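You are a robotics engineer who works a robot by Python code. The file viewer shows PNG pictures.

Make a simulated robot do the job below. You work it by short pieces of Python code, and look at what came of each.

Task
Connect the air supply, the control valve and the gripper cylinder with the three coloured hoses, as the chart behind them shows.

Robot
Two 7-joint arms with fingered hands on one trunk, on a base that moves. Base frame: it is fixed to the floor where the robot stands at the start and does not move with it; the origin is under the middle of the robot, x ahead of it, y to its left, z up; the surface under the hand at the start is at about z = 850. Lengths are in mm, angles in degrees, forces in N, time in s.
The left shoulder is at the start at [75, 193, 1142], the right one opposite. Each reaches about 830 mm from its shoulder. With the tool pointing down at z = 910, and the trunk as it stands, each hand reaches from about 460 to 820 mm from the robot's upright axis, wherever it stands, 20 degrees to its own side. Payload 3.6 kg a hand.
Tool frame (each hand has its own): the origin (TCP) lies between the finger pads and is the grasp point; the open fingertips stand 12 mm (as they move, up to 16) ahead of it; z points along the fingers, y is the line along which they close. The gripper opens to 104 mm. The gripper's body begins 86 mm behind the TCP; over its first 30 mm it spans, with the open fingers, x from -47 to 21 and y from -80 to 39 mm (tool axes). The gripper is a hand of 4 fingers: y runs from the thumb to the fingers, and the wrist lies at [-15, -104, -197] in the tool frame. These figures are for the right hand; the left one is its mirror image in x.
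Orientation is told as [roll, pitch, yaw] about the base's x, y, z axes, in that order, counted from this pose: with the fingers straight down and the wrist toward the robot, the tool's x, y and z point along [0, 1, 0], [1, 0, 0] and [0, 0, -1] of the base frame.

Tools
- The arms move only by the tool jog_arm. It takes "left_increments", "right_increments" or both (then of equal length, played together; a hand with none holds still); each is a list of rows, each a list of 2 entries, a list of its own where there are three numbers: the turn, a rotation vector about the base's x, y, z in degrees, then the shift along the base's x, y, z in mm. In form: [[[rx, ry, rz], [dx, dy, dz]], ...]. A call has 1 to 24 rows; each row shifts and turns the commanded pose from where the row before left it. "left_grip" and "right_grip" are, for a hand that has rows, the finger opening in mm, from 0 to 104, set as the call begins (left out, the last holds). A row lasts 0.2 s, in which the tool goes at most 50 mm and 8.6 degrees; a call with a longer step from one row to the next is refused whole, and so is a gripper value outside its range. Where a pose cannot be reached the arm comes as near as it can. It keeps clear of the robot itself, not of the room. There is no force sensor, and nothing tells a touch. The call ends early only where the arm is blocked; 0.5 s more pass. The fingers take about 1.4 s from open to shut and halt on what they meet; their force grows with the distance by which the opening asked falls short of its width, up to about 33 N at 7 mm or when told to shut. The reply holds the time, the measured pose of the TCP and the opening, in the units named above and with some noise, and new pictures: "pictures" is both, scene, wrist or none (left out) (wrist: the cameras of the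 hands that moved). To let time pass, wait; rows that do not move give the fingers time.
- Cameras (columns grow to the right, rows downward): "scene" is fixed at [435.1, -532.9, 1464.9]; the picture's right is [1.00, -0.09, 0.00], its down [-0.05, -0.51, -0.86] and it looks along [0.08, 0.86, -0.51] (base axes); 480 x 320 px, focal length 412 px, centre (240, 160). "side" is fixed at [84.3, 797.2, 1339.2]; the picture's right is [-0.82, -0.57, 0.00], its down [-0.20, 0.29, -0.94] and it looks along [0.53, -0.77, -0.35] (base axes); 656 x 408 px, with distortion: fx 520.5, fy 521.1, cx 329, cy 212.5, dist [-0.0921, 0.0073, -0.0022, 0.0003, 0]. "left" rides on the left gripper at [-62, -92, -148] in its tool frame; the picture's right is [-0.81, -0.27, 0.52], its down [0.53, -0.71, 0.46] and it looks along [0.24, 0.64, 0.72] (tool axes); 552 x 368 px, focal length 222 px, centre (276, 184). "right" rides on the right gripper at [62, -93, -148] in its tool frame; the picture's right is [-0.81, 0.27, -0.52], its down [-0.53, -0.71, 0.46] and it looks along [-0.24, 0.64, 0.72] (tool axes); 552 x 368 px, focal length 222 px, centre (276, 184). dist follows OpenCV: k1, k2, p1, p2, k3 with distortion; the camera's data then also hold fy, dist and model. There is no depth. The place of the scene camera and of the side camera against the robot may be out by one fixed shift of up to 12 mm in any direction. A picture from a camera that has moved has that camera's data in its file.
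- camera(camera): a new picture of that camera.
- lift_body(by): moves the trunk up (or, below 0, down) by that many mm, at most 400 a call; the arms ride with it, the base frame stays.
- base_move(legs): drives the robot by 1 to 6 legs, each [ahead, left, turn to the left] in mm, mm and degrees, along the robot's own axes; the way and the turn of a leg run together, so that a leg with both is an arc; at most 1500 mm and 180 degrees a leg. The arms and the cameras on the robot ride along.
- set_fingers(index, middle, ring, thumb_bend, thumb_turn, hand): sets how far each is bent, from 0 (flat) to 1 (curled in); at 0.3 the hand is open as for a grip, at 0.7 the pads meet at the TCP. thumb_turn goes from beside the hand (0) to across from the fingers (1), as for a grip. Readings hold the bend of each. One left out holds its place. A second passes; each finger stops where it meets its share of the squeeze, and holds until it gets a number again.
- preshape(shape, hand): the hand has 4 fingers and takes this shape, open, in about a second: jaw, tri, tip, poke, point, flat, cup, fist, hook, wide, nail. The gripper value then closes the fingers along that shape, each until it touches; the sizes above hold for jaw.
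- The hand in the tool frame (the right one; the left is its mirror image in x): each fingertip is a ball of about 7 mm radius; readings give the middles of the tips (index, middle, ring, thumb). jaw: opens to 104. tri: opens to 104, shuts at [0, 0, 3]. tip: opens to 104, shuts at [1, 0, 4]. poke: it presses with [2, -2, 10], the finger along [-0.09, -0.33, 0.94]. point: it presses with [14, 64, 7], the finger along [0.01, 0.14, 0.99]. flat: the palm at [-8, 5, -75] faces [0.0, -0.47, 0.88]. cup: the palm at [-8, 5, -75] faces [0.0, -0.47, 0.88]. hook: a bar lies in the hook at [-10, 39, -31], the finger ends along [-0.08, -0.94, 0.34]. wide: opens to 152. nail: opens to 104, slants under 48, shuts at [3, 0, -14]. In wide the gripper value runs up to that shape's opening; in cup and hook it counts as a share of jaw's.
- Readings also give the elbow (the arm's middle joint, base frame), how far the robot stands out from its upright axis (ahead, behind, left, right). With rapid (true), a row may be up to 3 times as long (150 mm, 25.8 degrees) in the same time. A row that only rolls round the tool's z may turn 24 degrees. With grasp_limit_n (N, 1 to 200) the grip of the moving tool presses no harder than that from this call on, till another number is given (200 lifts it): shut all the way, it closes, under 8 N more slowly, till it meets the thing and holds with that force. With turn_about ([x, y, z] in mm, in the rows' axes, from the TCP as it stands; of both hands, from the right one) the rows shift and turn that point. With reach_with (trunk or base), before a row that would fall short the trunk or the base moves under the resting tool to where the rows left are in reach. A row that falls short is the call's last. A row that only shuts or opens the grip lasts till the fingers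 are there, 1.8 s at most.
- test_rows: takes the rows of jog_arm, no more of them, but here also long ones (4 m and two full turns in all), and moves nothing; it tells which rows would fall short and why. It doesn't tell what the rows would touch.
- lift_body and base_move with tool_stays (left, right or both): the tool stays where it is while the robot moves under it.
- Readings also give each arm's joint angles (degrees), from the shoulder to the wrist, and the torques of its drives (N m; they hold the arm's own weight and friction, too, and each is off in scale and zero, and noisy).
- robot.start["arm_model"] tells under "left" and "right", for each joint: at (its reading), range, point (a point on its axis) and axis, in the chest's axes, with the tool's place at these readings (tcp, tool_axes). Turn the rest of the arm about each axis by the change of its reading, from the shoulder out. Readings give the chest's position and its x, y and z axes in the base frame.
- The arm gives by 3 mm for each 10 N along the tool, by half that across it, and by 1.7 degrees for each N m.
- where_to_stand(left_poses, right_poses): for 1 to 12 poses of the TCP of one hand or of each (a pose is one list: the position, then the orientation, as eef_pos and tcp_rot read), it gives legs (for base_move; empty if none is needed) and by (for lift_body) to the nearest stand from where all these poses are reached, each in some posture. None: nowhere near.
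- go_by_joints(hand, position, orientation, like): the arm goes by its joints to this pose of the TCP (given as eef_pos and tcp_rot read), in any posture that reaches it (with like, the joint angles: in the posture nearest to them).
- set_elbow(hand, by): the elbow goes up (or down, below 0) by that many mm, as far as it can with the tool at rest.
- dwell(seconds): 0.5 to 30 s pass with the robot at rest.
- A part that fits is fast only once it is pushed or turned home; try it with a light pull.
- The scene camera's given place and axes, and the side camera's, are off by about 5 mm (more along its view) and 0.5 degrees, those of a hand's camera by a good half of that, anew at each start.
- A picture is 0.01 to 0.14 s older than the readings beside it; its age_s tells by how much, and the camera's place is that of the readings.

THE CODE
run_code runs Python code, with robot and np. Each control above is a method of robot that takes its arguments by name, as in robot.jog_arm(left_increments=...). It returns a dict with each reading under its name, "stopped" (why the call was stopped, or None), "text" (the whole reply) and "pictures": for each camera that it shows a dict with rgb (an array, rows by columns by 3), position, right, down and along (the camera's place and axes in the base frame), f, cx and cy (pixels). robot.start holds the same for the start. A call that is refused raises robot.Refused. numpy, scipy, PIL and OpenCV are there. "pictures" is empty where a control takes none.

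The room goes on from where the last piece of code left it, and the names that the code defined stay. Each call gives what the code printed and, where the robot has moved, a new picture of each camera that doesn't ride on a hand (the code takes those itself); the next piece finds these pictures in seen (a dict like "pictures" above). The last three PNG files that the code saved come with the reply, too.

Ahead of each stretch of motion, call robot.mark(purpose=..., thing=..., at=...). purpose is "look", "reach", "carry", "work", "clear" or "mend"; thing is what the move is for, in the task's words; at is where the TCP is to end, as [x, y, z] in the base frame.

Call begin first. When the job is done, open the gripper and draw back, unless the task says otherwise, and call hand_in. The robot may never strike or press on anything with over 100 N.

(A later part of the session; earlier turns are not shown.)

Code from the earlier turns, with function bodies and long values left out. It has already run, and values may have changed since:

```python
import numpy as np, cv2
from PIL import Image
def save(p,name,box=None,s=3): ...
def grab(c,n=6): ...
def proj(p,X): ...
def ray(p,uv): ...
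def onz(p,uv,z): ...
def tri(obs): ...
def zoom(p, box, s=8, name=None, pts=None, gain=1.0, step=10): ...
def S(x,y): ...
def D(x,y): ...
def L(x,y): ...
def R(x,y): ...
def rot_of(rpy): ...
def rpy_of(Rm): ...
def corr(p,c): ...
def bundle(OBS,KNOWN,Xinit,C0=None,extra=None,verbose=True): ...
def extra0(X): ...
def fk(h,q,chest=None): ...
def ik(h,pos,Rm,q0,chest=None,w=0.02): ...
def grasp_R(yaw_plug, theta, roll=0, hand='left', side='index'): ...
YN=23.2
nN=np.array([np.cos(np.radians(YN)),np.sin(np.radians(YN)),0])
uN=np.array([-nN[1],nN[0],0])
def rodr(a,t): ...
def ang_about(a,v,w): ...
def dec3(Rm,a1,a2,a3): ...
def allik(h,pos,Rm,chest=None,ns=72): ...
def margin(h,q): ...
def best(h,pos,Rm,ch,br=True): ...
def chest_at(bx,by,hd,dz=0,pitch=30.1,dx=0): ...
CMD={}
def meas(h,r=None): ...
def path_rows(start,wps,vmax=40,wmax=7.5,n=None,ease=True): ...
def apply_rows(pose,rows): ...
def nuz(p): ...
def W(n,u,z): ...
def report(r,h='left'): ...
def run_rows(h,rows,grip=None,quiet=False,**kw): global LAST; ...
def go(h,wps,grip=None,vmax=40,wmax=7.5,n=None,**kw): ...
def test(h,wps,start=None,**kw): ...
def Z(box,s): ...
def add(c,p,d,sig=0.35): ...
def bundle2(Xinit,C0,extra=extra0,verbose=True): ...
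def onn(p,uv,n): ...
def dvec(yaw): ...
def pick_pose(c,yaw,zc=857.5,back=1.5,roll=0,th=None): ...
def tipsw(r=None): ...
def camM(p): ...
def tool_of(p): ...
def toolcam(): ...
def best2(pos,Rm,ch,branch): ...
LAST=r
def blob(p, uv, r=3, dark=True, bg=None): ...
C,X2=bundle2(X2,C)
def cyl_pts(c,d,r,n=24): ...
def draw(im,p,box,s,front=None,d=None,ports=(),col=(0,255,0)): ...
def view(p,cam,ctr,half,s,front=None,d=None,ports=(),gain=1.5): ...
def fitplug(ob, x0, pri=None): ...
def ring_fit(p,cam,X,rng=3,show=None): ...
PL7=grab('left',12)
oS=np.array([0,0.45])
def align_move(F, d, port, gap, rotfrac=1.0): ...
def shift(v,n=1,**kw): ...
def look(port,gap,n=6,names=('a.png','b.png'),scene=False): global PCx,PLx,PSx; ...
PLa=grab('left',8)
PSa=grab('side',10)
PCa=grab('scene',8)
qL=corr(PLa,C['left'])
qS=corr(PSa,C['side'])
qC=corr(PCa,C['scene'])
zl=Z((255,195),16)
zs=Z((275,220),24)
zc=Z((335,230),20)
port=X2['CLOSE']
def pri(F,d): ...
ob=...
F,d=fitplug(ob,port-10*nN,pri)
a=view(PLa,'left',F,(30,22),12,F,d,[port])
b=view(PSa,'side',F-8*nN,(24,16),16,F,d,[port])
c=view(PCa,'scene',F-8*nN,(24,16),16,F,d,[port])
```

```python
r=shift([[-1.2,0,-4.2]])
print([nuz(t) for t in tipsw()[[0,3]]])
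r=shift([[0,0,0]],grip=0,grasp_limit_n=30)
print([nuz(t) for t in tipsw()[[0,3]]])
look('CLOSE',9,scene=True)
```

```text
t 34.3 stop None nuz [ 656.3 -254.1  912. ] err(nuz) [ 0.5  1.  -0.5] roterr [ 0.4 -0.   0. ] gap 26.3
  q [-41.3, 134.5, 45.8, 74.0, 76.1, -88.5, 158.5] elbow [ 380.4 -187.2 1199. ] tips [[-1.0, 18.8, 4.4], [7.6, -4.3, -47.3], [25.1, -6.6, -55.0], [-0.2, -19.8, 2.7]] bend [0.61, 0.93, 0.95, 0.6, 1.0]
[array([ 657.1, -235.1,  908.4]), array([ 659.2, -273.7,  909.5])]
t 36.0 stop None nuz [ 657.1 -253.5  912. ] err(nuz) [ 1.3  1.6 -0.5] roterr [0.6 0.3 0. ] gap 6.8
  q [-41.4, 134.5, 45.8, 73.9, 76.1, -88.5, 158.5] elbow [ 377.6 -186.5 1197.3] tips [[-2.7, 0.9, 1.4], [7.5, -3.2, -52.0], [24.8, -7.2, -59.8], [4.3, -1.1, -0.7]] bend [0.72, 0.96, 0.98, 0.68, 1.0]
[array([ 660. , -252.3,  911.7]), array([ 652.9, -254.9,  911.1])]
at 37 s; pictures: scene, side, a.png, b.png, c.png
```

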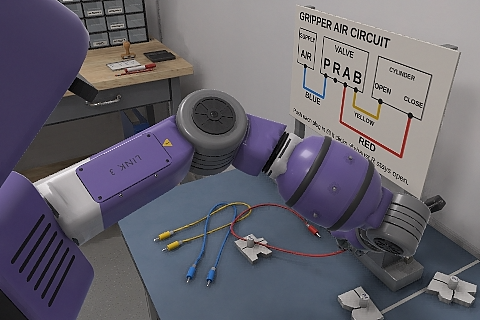

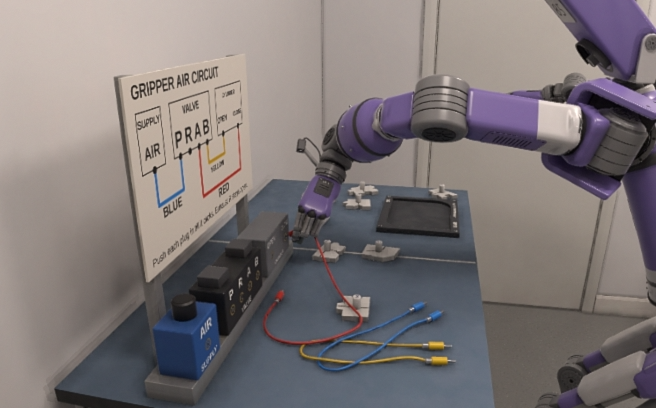

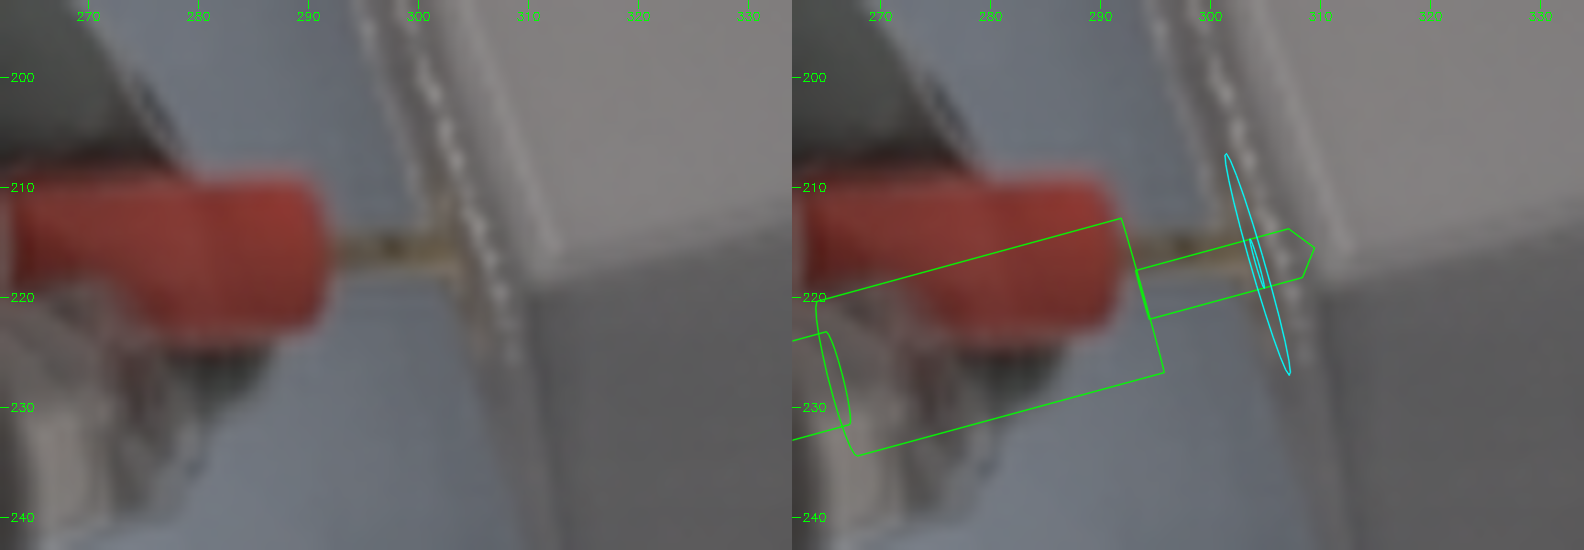

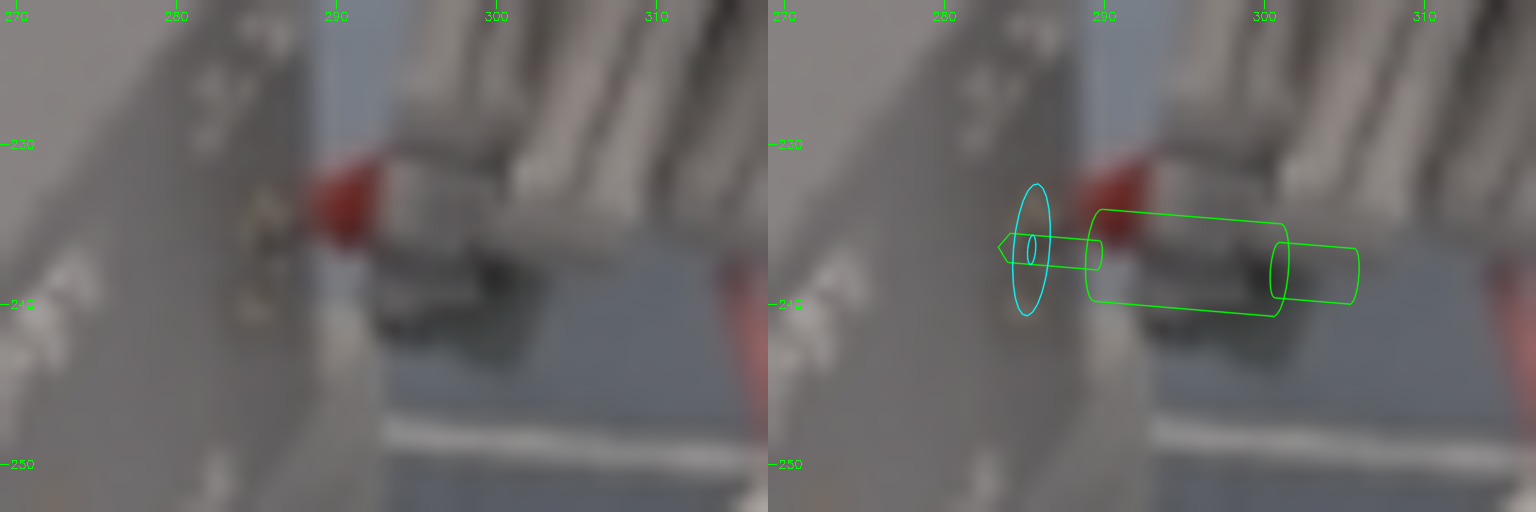

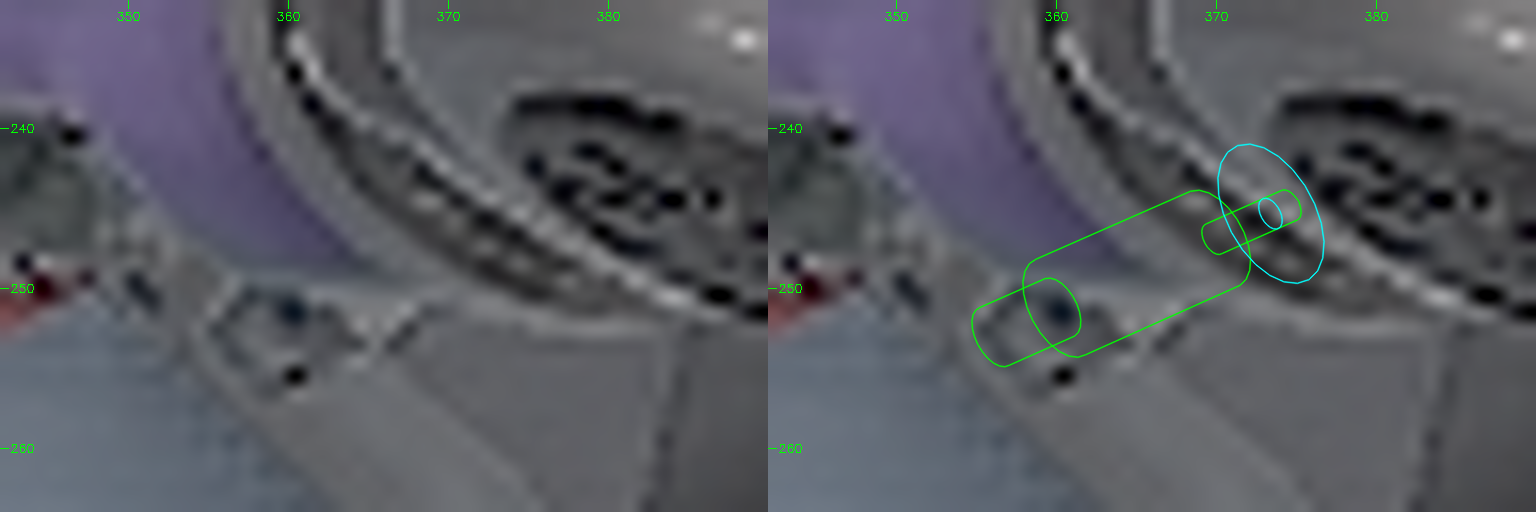

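```python
PLa=grab('left',8); PSa=grab('side',10); PCa=grab('scene',8)
zoom(PLa,(225,170,325,260),12,'a.png',gain=1.7)
zoom(PSa,(275,205,335,260),18,'b.png',gain=1.7)
zoom(PCa,(315,220,385,275),16,'c.png',gain=1.7)
print(nuz(tool_of(PLa)[0]),LAST['left_joint torques'])
```

```text
[ 658.5 -253.2  912.6] [16.67, 5.0, 6.37, -3.25, -0.93, -0.05, -0.15]
at 37 s; pictures: a.png, b.png, c.png
```

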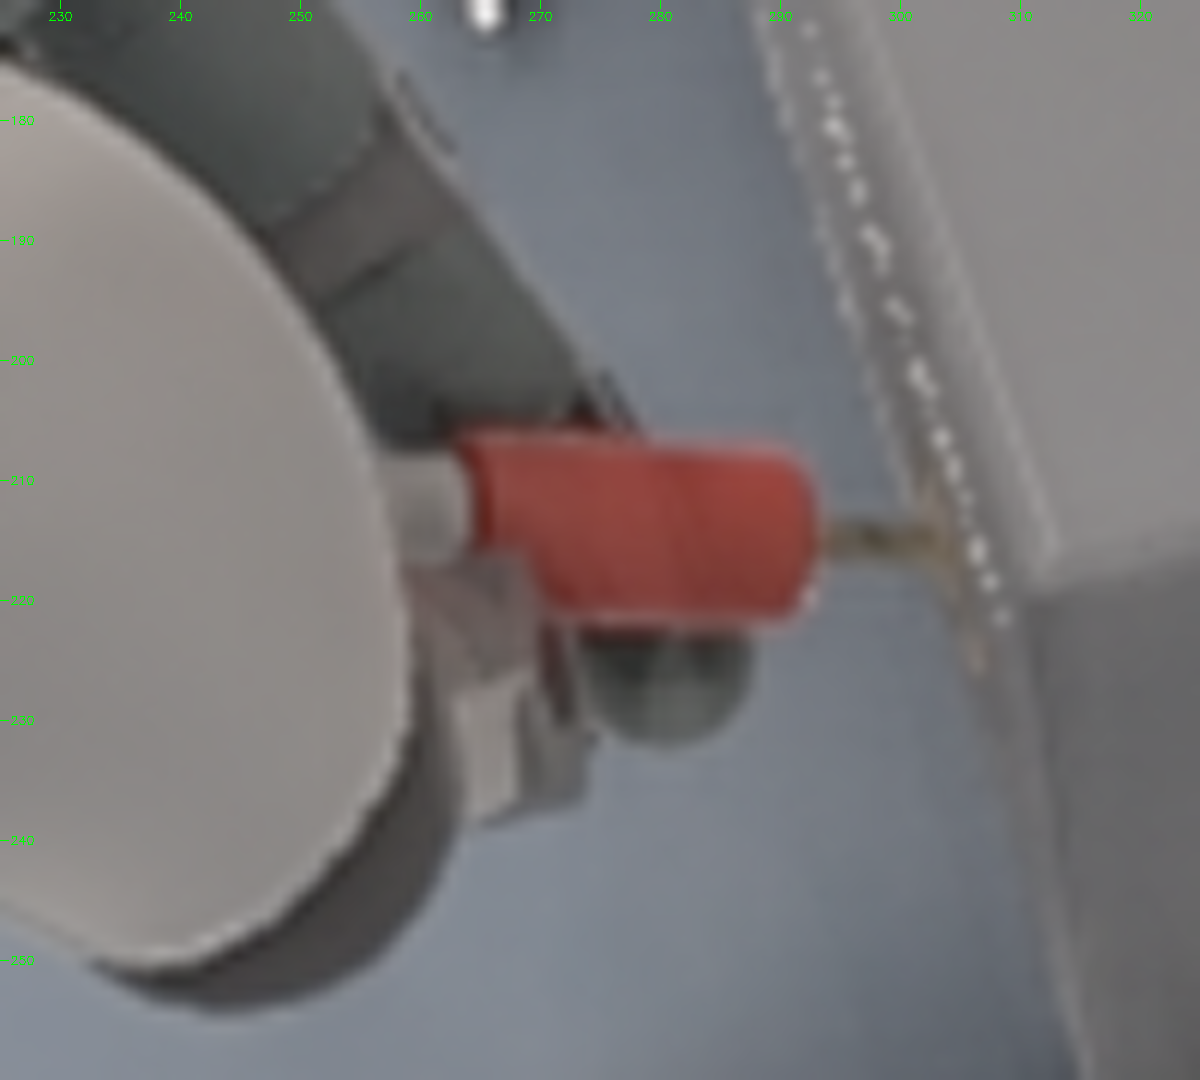

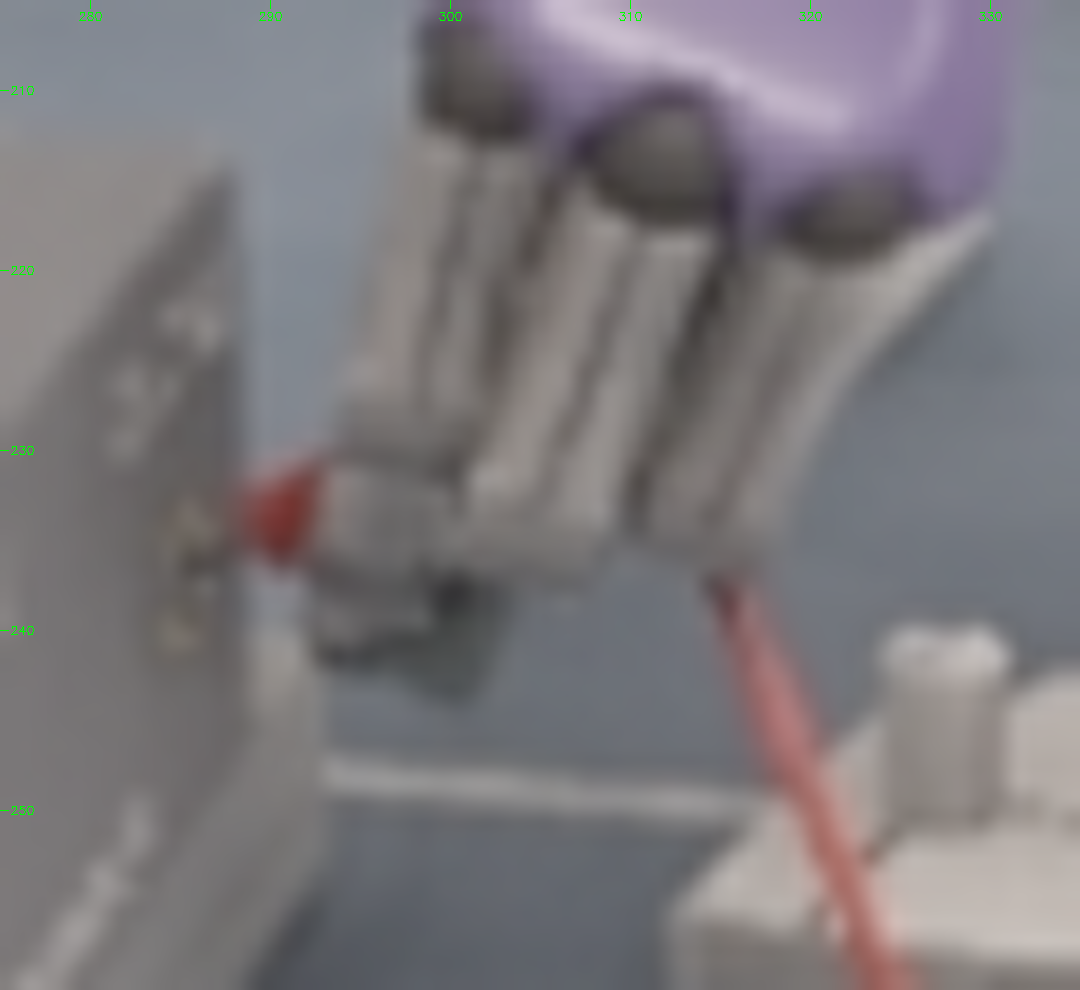

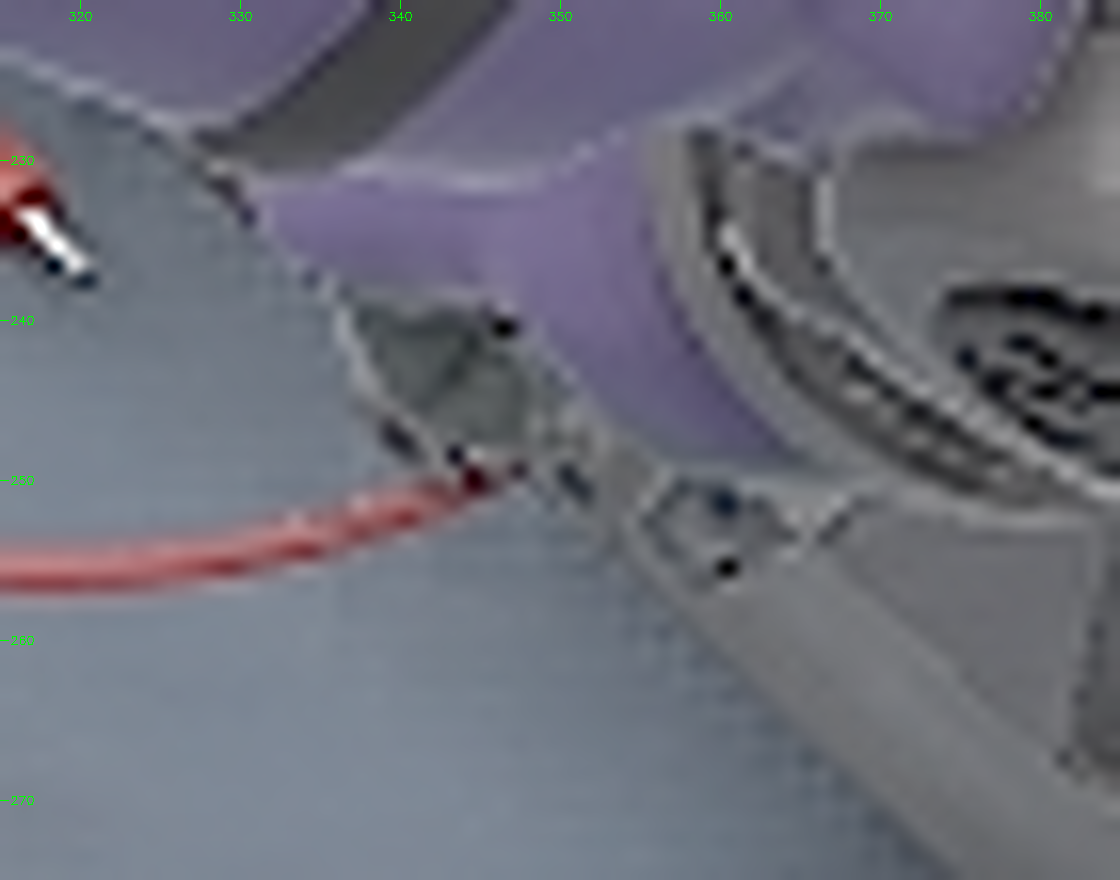

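```python
r=shift([[0,0,0]],grip=22,grasp_limit_n=10)
print([nuz(t) for t in tipsw()[[0,3]]])
look('CLOSE',9,scene=True)
```

```text
t 38.6 stop None nuz [ 656.8 -255.3  913.3] err(nuz) [ 1.  -0.3  0.8] roterr [ 0.3 -0.1  0. ] gap 20.7
  q [-41.1, 134.4, 45.9, 74.2, 76.0, -88.4, 158.8] elbow [ 383.6 -186.3 1201.7] tips [[-0.2, 18.4, 4.5], [8.8, -3.6, -47.1], [24.7, -7.1, -56.4], [0.1, -19.5, 3.6]] bend [0.61, 0.93, 0.95, 0.62, 1.0]
[array([ 657. , -236.8,  909.3]), array([ 659.8, -274.6,  909.8])]
at 39 s; pictures: scene, side, a.png, b.png, c.png
```

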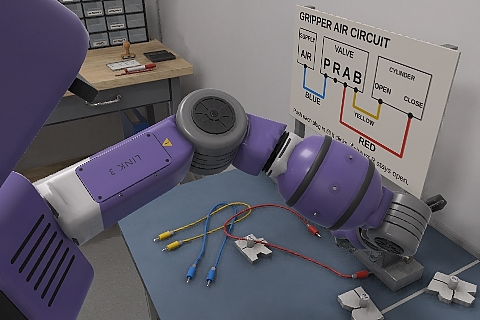

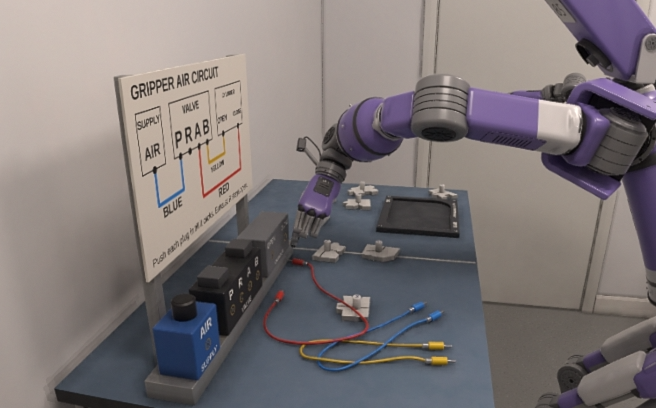

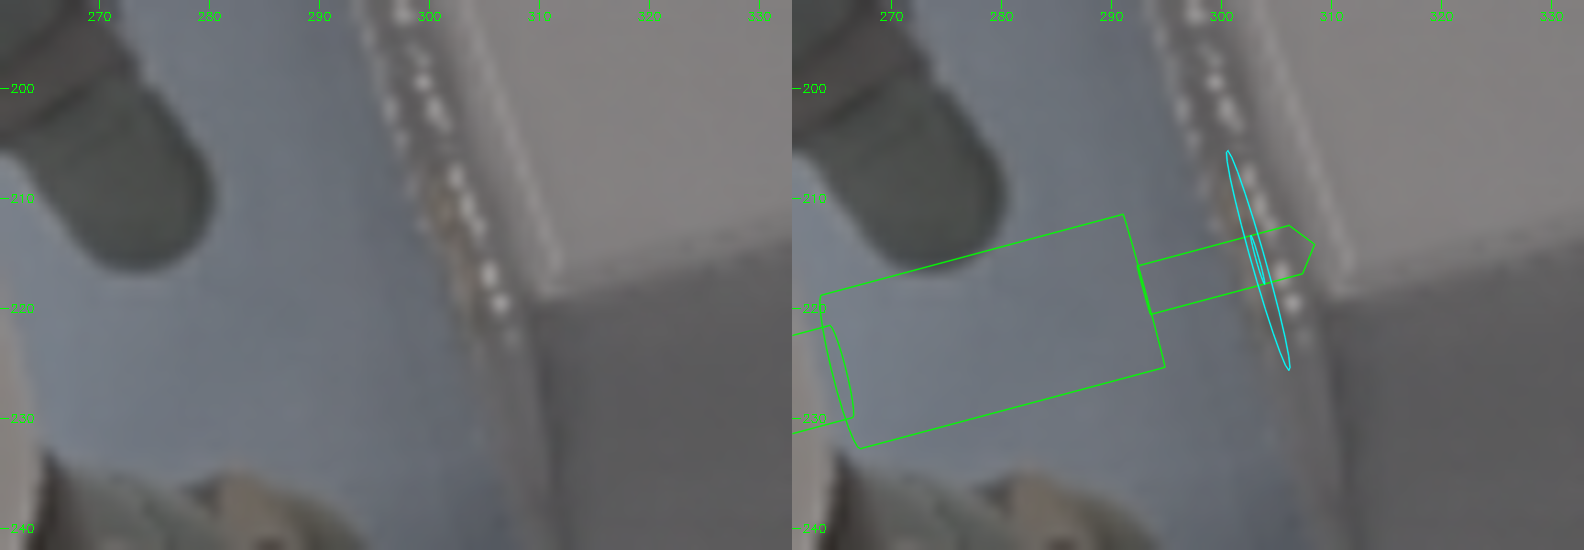

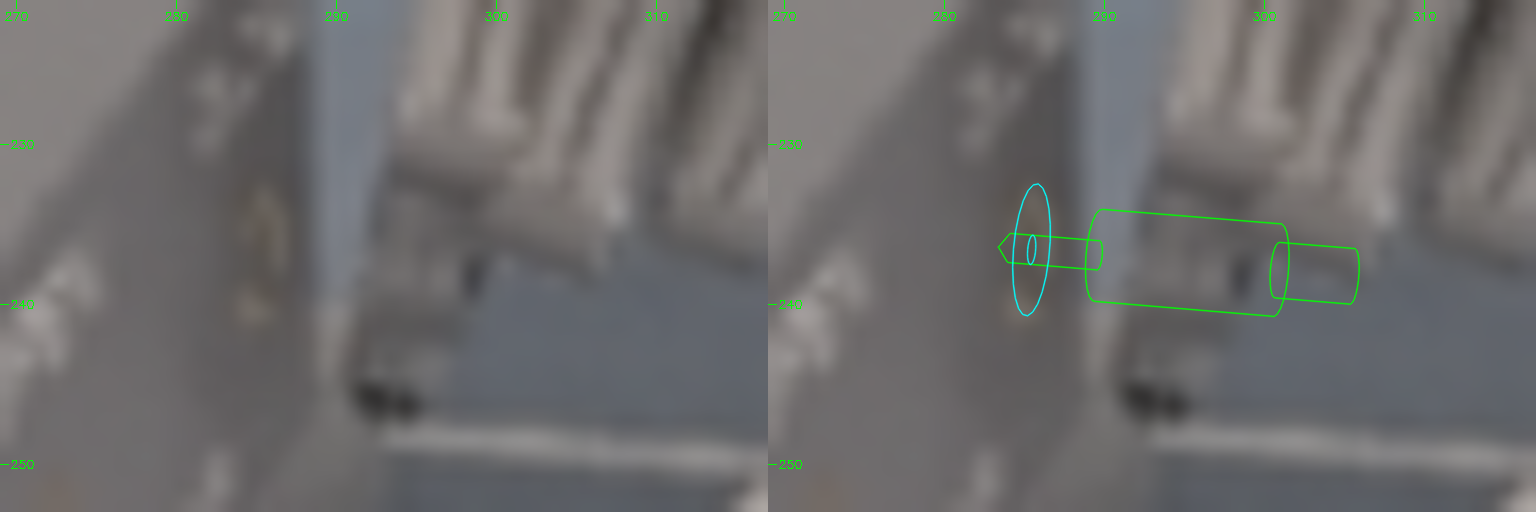

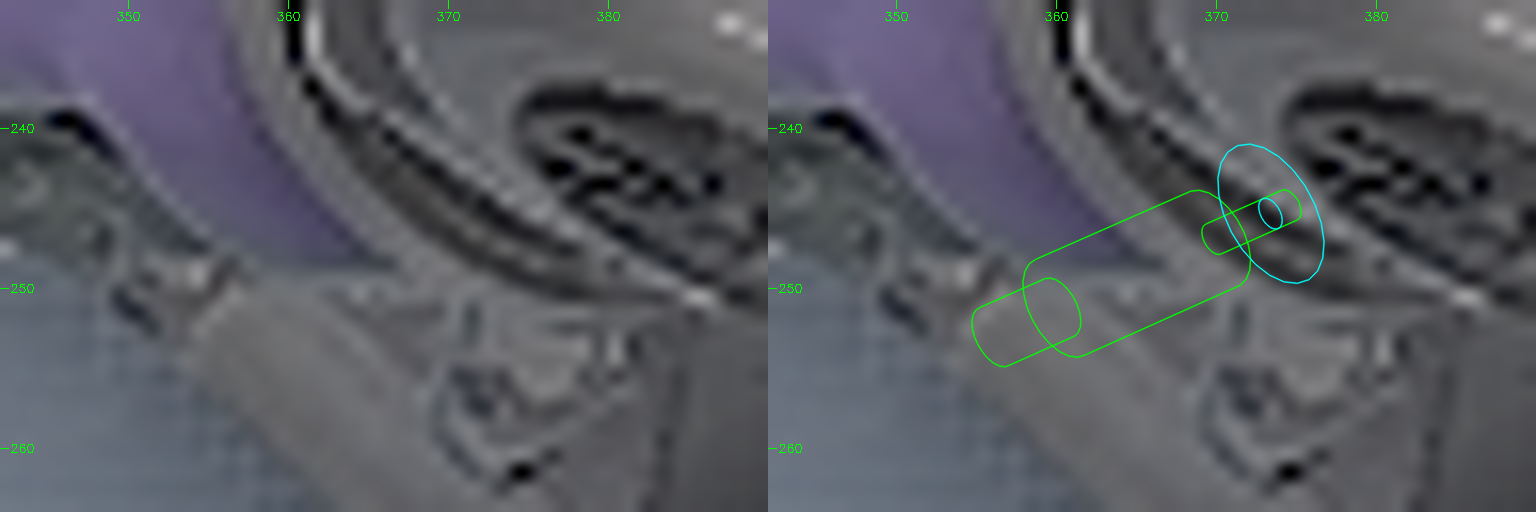

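```python
PLa=grab('left',8); PSa=grab('side',8); PCa=grab('scene',8)
zoom(PLa,(215,190,335,300),10,'a.png',gain=1.5)
zoom(PSa,(250,235,390,365),9,'b.png',gain=1.4)
zoom(PCa,(210,190,400,300),8,'c.png',gain=1.4)
```

```text
at 39 s; pictures: a.png, b.png, c.png
```

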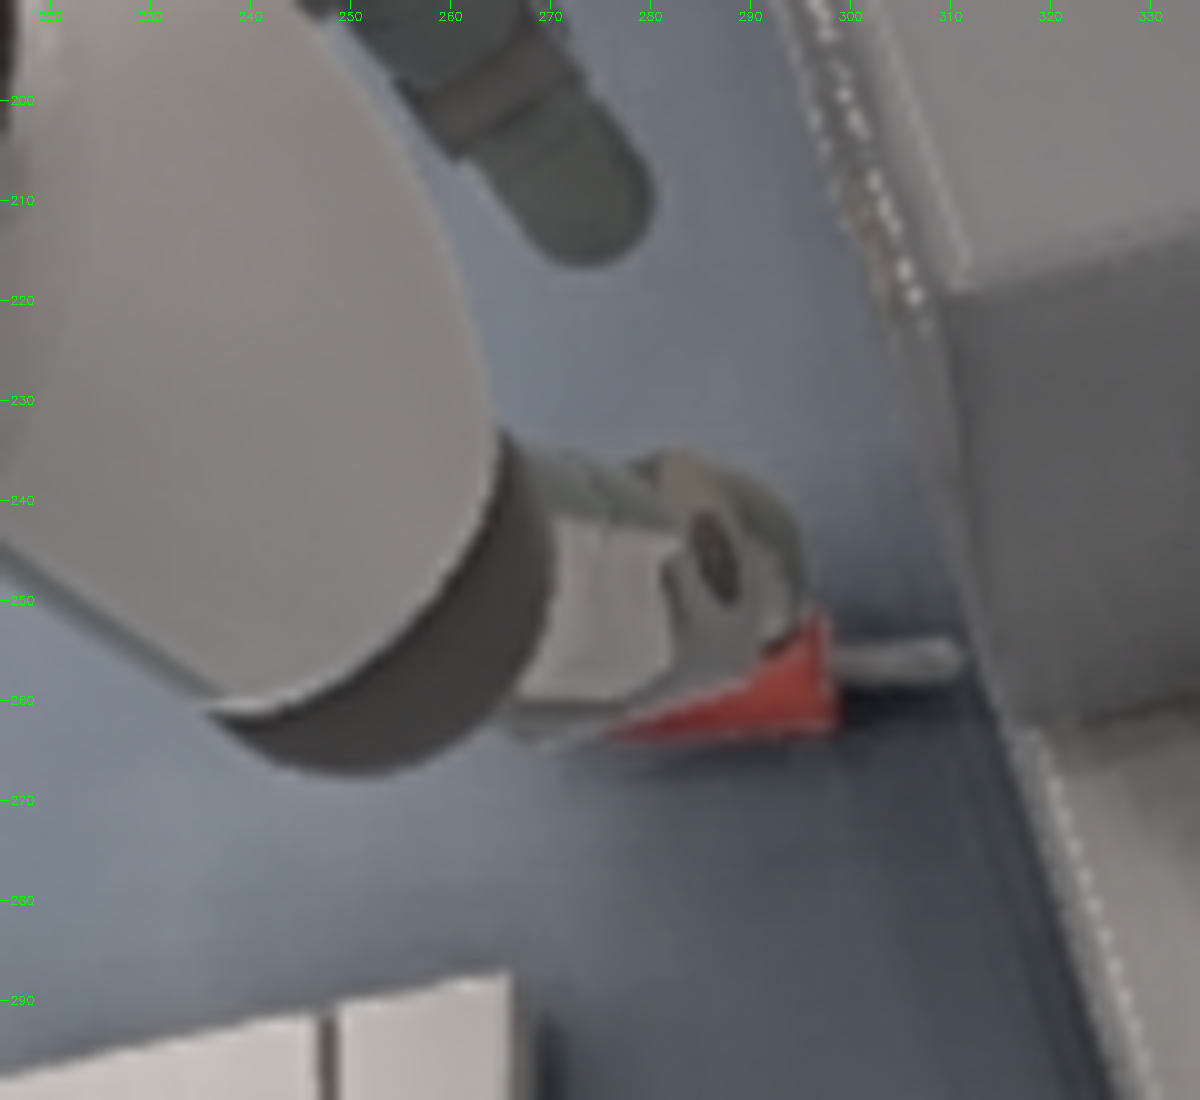

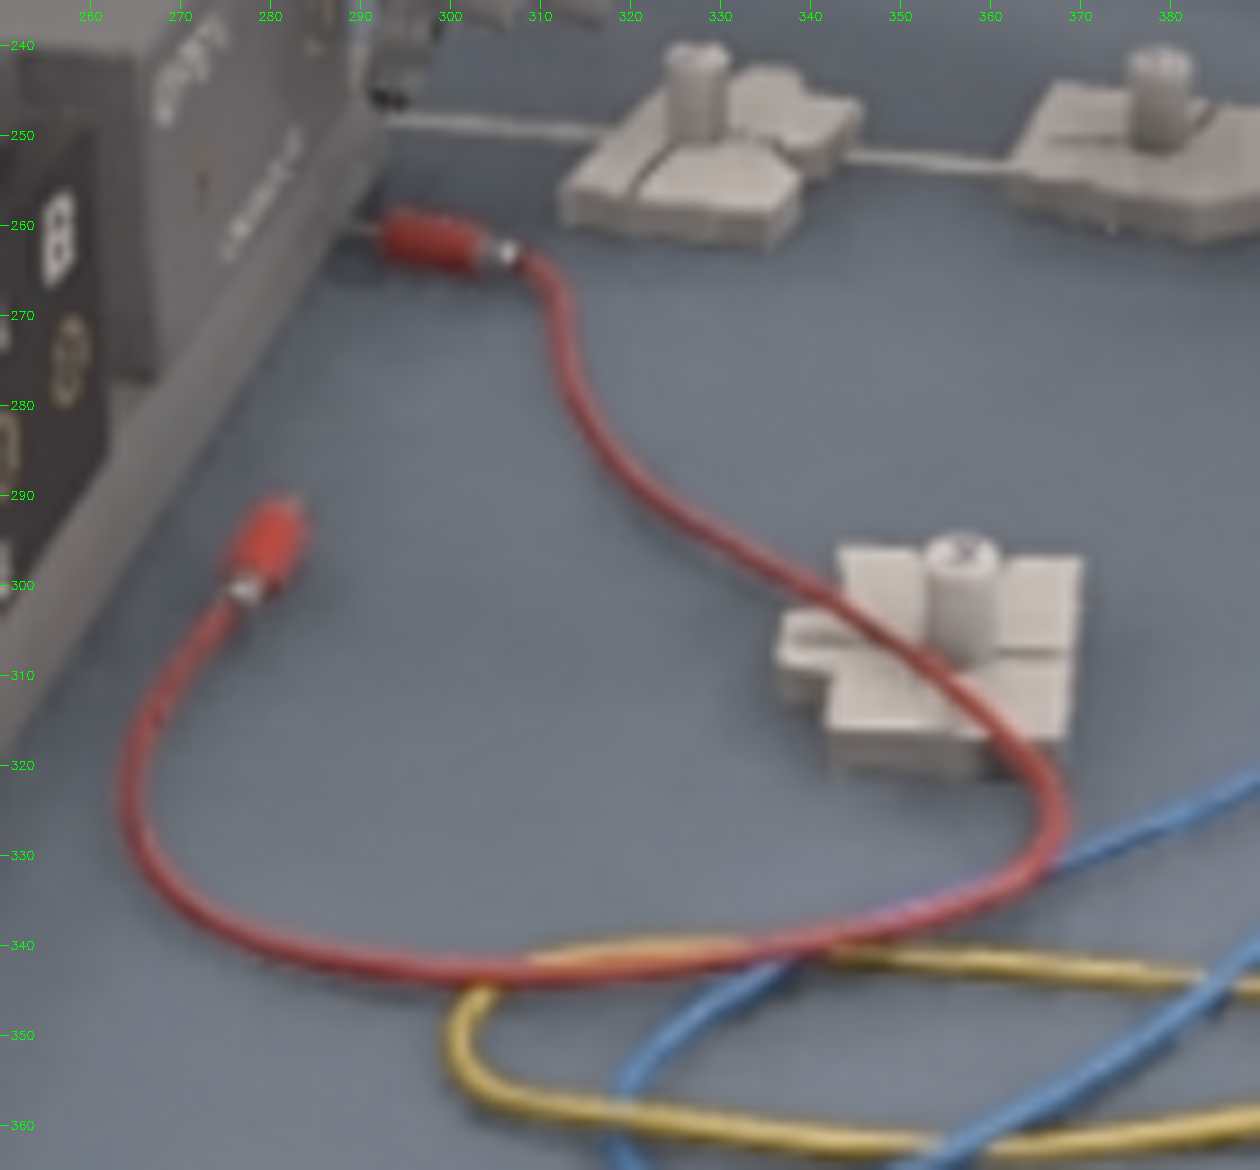

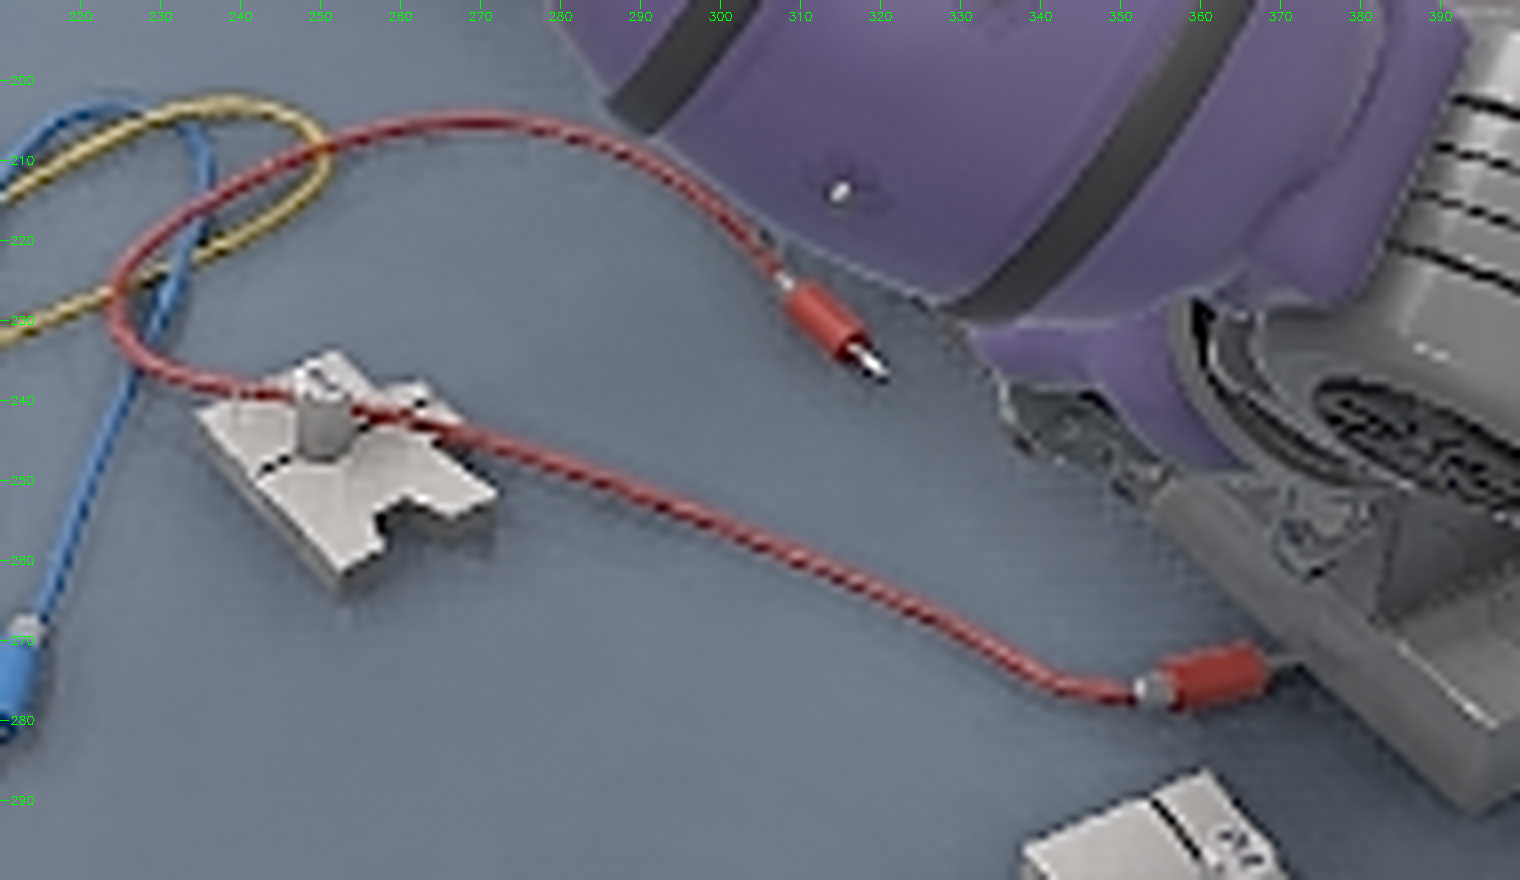

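```python
qL=corr(PLa,C['left']); qS=corr(PSa,C['side']); qC=corr(PCa,C['scene'])
zl=Z((215,190),10); zs=Z((250,235),9); zc=Z((210,190),8)
ob=[(qL,0,zl(832,670),(.5,.5)),(qL,13.5,zl(968,658),(.5,.4)),(qS,-12,zs(432,241),(.4,.4)),(qS,-29,zs(500,251),(.6,.4)),(qC,-12,zc(1215,677),(.4,.4)),(qC,-29,zc(1153,690),(.6,.4))]
F,d=fitplug(ob,W(665,-268,856),lambda F,d:[d[2]/0.02]); print('centre',nuz(F-12*d))
Fr1,dr1=F,d
for uv in [zl(510,972),zl(5,1078)]: print('P4 corner',nuz(onz(qL,uv,862)))
print('P4 corner',nuz(tri([(qL,zl(510,972)),(qS,zs(560,186)),(qC,zc(1207,770))])[0]))
q7=corr(PL7,C['left'])
for uv in [(295,287),(242.7,302),(243,326),(273,333),(308,366)]: print('P4',nuz(onz(q7,uv,862 if uv!=(273,333) else 882)))
print('r2',nuz(tri([(qS,zs(268,540)),(qC,zc(827,321))])[0]),nuz(tri([(qS,zs(245,590)),(qC,zc(783,281))])[0]))
```

```text
front [ 668.2 -264.   854.4] yaw,pitch [-12.1  -0.2] sd [0.3 0.4 0.6 1.2 1.1] res [ 0.9 -0.8  0.5  0.3  1.5 -0.5  0.3  0.2 -0.5 -0.2 -0.5  0.4 -0.6 -0.
 -0.2]
centre [ 656.4 -261.5  854.4]
P4 corner [ 631.7 -286.9  862. ]
P4 corner [ 583.1 -284.6  862. ]
P4 corner [ 631.7 -285.9  859.2]
P4 [ 632.9 -286.7  862. ]
P4 [ 581.6 -282.6  862. ]
P4 [ 578.3 -301.6  862. ]
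P4 [ 607.1 -317.6  882. ]
P4 [ 623.5 -343.3  862. ]
r2 [ 652.4 -113.1  856.5] [651.6 -93.4 856.3]
at 39 s; pictures: none, as the robot has not moved
```

```python
robot.mark(purpose="mend",thing="red hose plug: pick it up again",at=W(655,-261,845).round().tolist())
r=robot.preshape(shape='nail',hand='left'); LAST=r; report(r)
TH=12
PIN=np.array([-3,0,-14.])
yw=YN-9
pp=pick_pose(Fr1-12*dr1,yw,zc=895,back=2.5)
test('left',[pp,pick_pose(Fr1-12*dr1,yw,zc=856,back=2.5)])
print(nuz(pp[0]))
```

```text
t 39.5 stop None nuz [ 656.6 -255.   912.9] err(nuz) [0.8 0.  0.4] roterr [ 0.3 -0.1  0.2] gap 96.9
  q [-41.2, 134.4, 45.8, 74.2, 76.0, -88.4, 158.8] elbow [ 383.6 -186.3 1201.7] tips [[-0.3, 57.1, 3.6], [8.8, -3.6, -47.1], [24.7, -7.1, -56.4], [0.1, -59.2, 1.9]] bend [0.31, 0.93, 0.95, 0.34, 0.97]
5 rows: every row is in reach
left fingertips at the last pose, as now bent (base frame): [[690.0, 75.0, 839.0], [687.0, 10.0, 886.0], [671.0, 3.0, 891.0], [719.0, -38.0, 839.0]]
[ 653.9 -261.1  880.7]
at 40 s; pictures: scene, side
```

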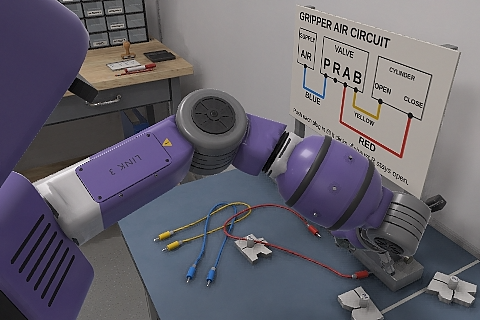

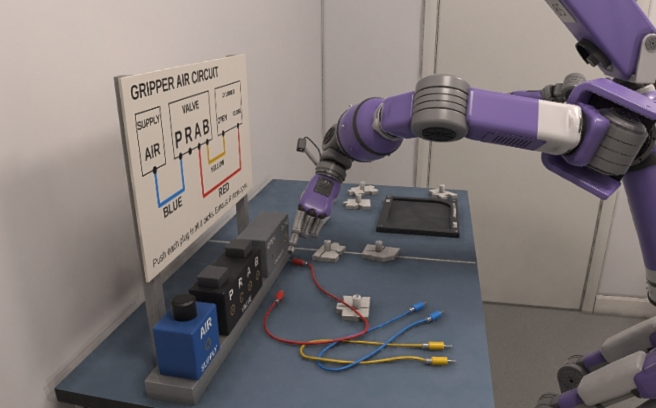

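```python
r=go('left',[pp],grip=22,n=6)
print([nuz(t) for t in tipsw()[[0,3]]])
PLa=grab('left',6); PSa=grab('side',6); PCa=grab('scene',6)
zoom(PLa,(205,150,345,290),8,'a.png',gain=1.5)
zoom(PSa,(265,205,345,275),14,'b.png',gain=1.5)
zoom(PCa,(320,225,410,300),12,'c.png',gain=1.5)
```

```text
t 43.4 stop None nuz [ 654.2 -260.6  882.1] err(nuz) [0.3 0.5 1.4] roterr [0.1 0.2 0.1] gap 27.5
  q [-44.2, 133.2, 47.1, 73.0, 75.6, -83.0, 142.1] elbow [ 383.3 -183.7 1186.4] tips [[-2.7, 19.6, -13.9], [8.4, -4.3, -46.5], [24.7, -7.1, -56.4], [-2.4, -22.5, -15.2]] bend [0.72, 0.93, 0.95, 0.5, 1.0]
[array([ 657.1, -241.2,  896.3]), array([ 650. , -282.7,  897.4])]
at 43 s; pictures: scene, side, a.png, b.png, c.png
```

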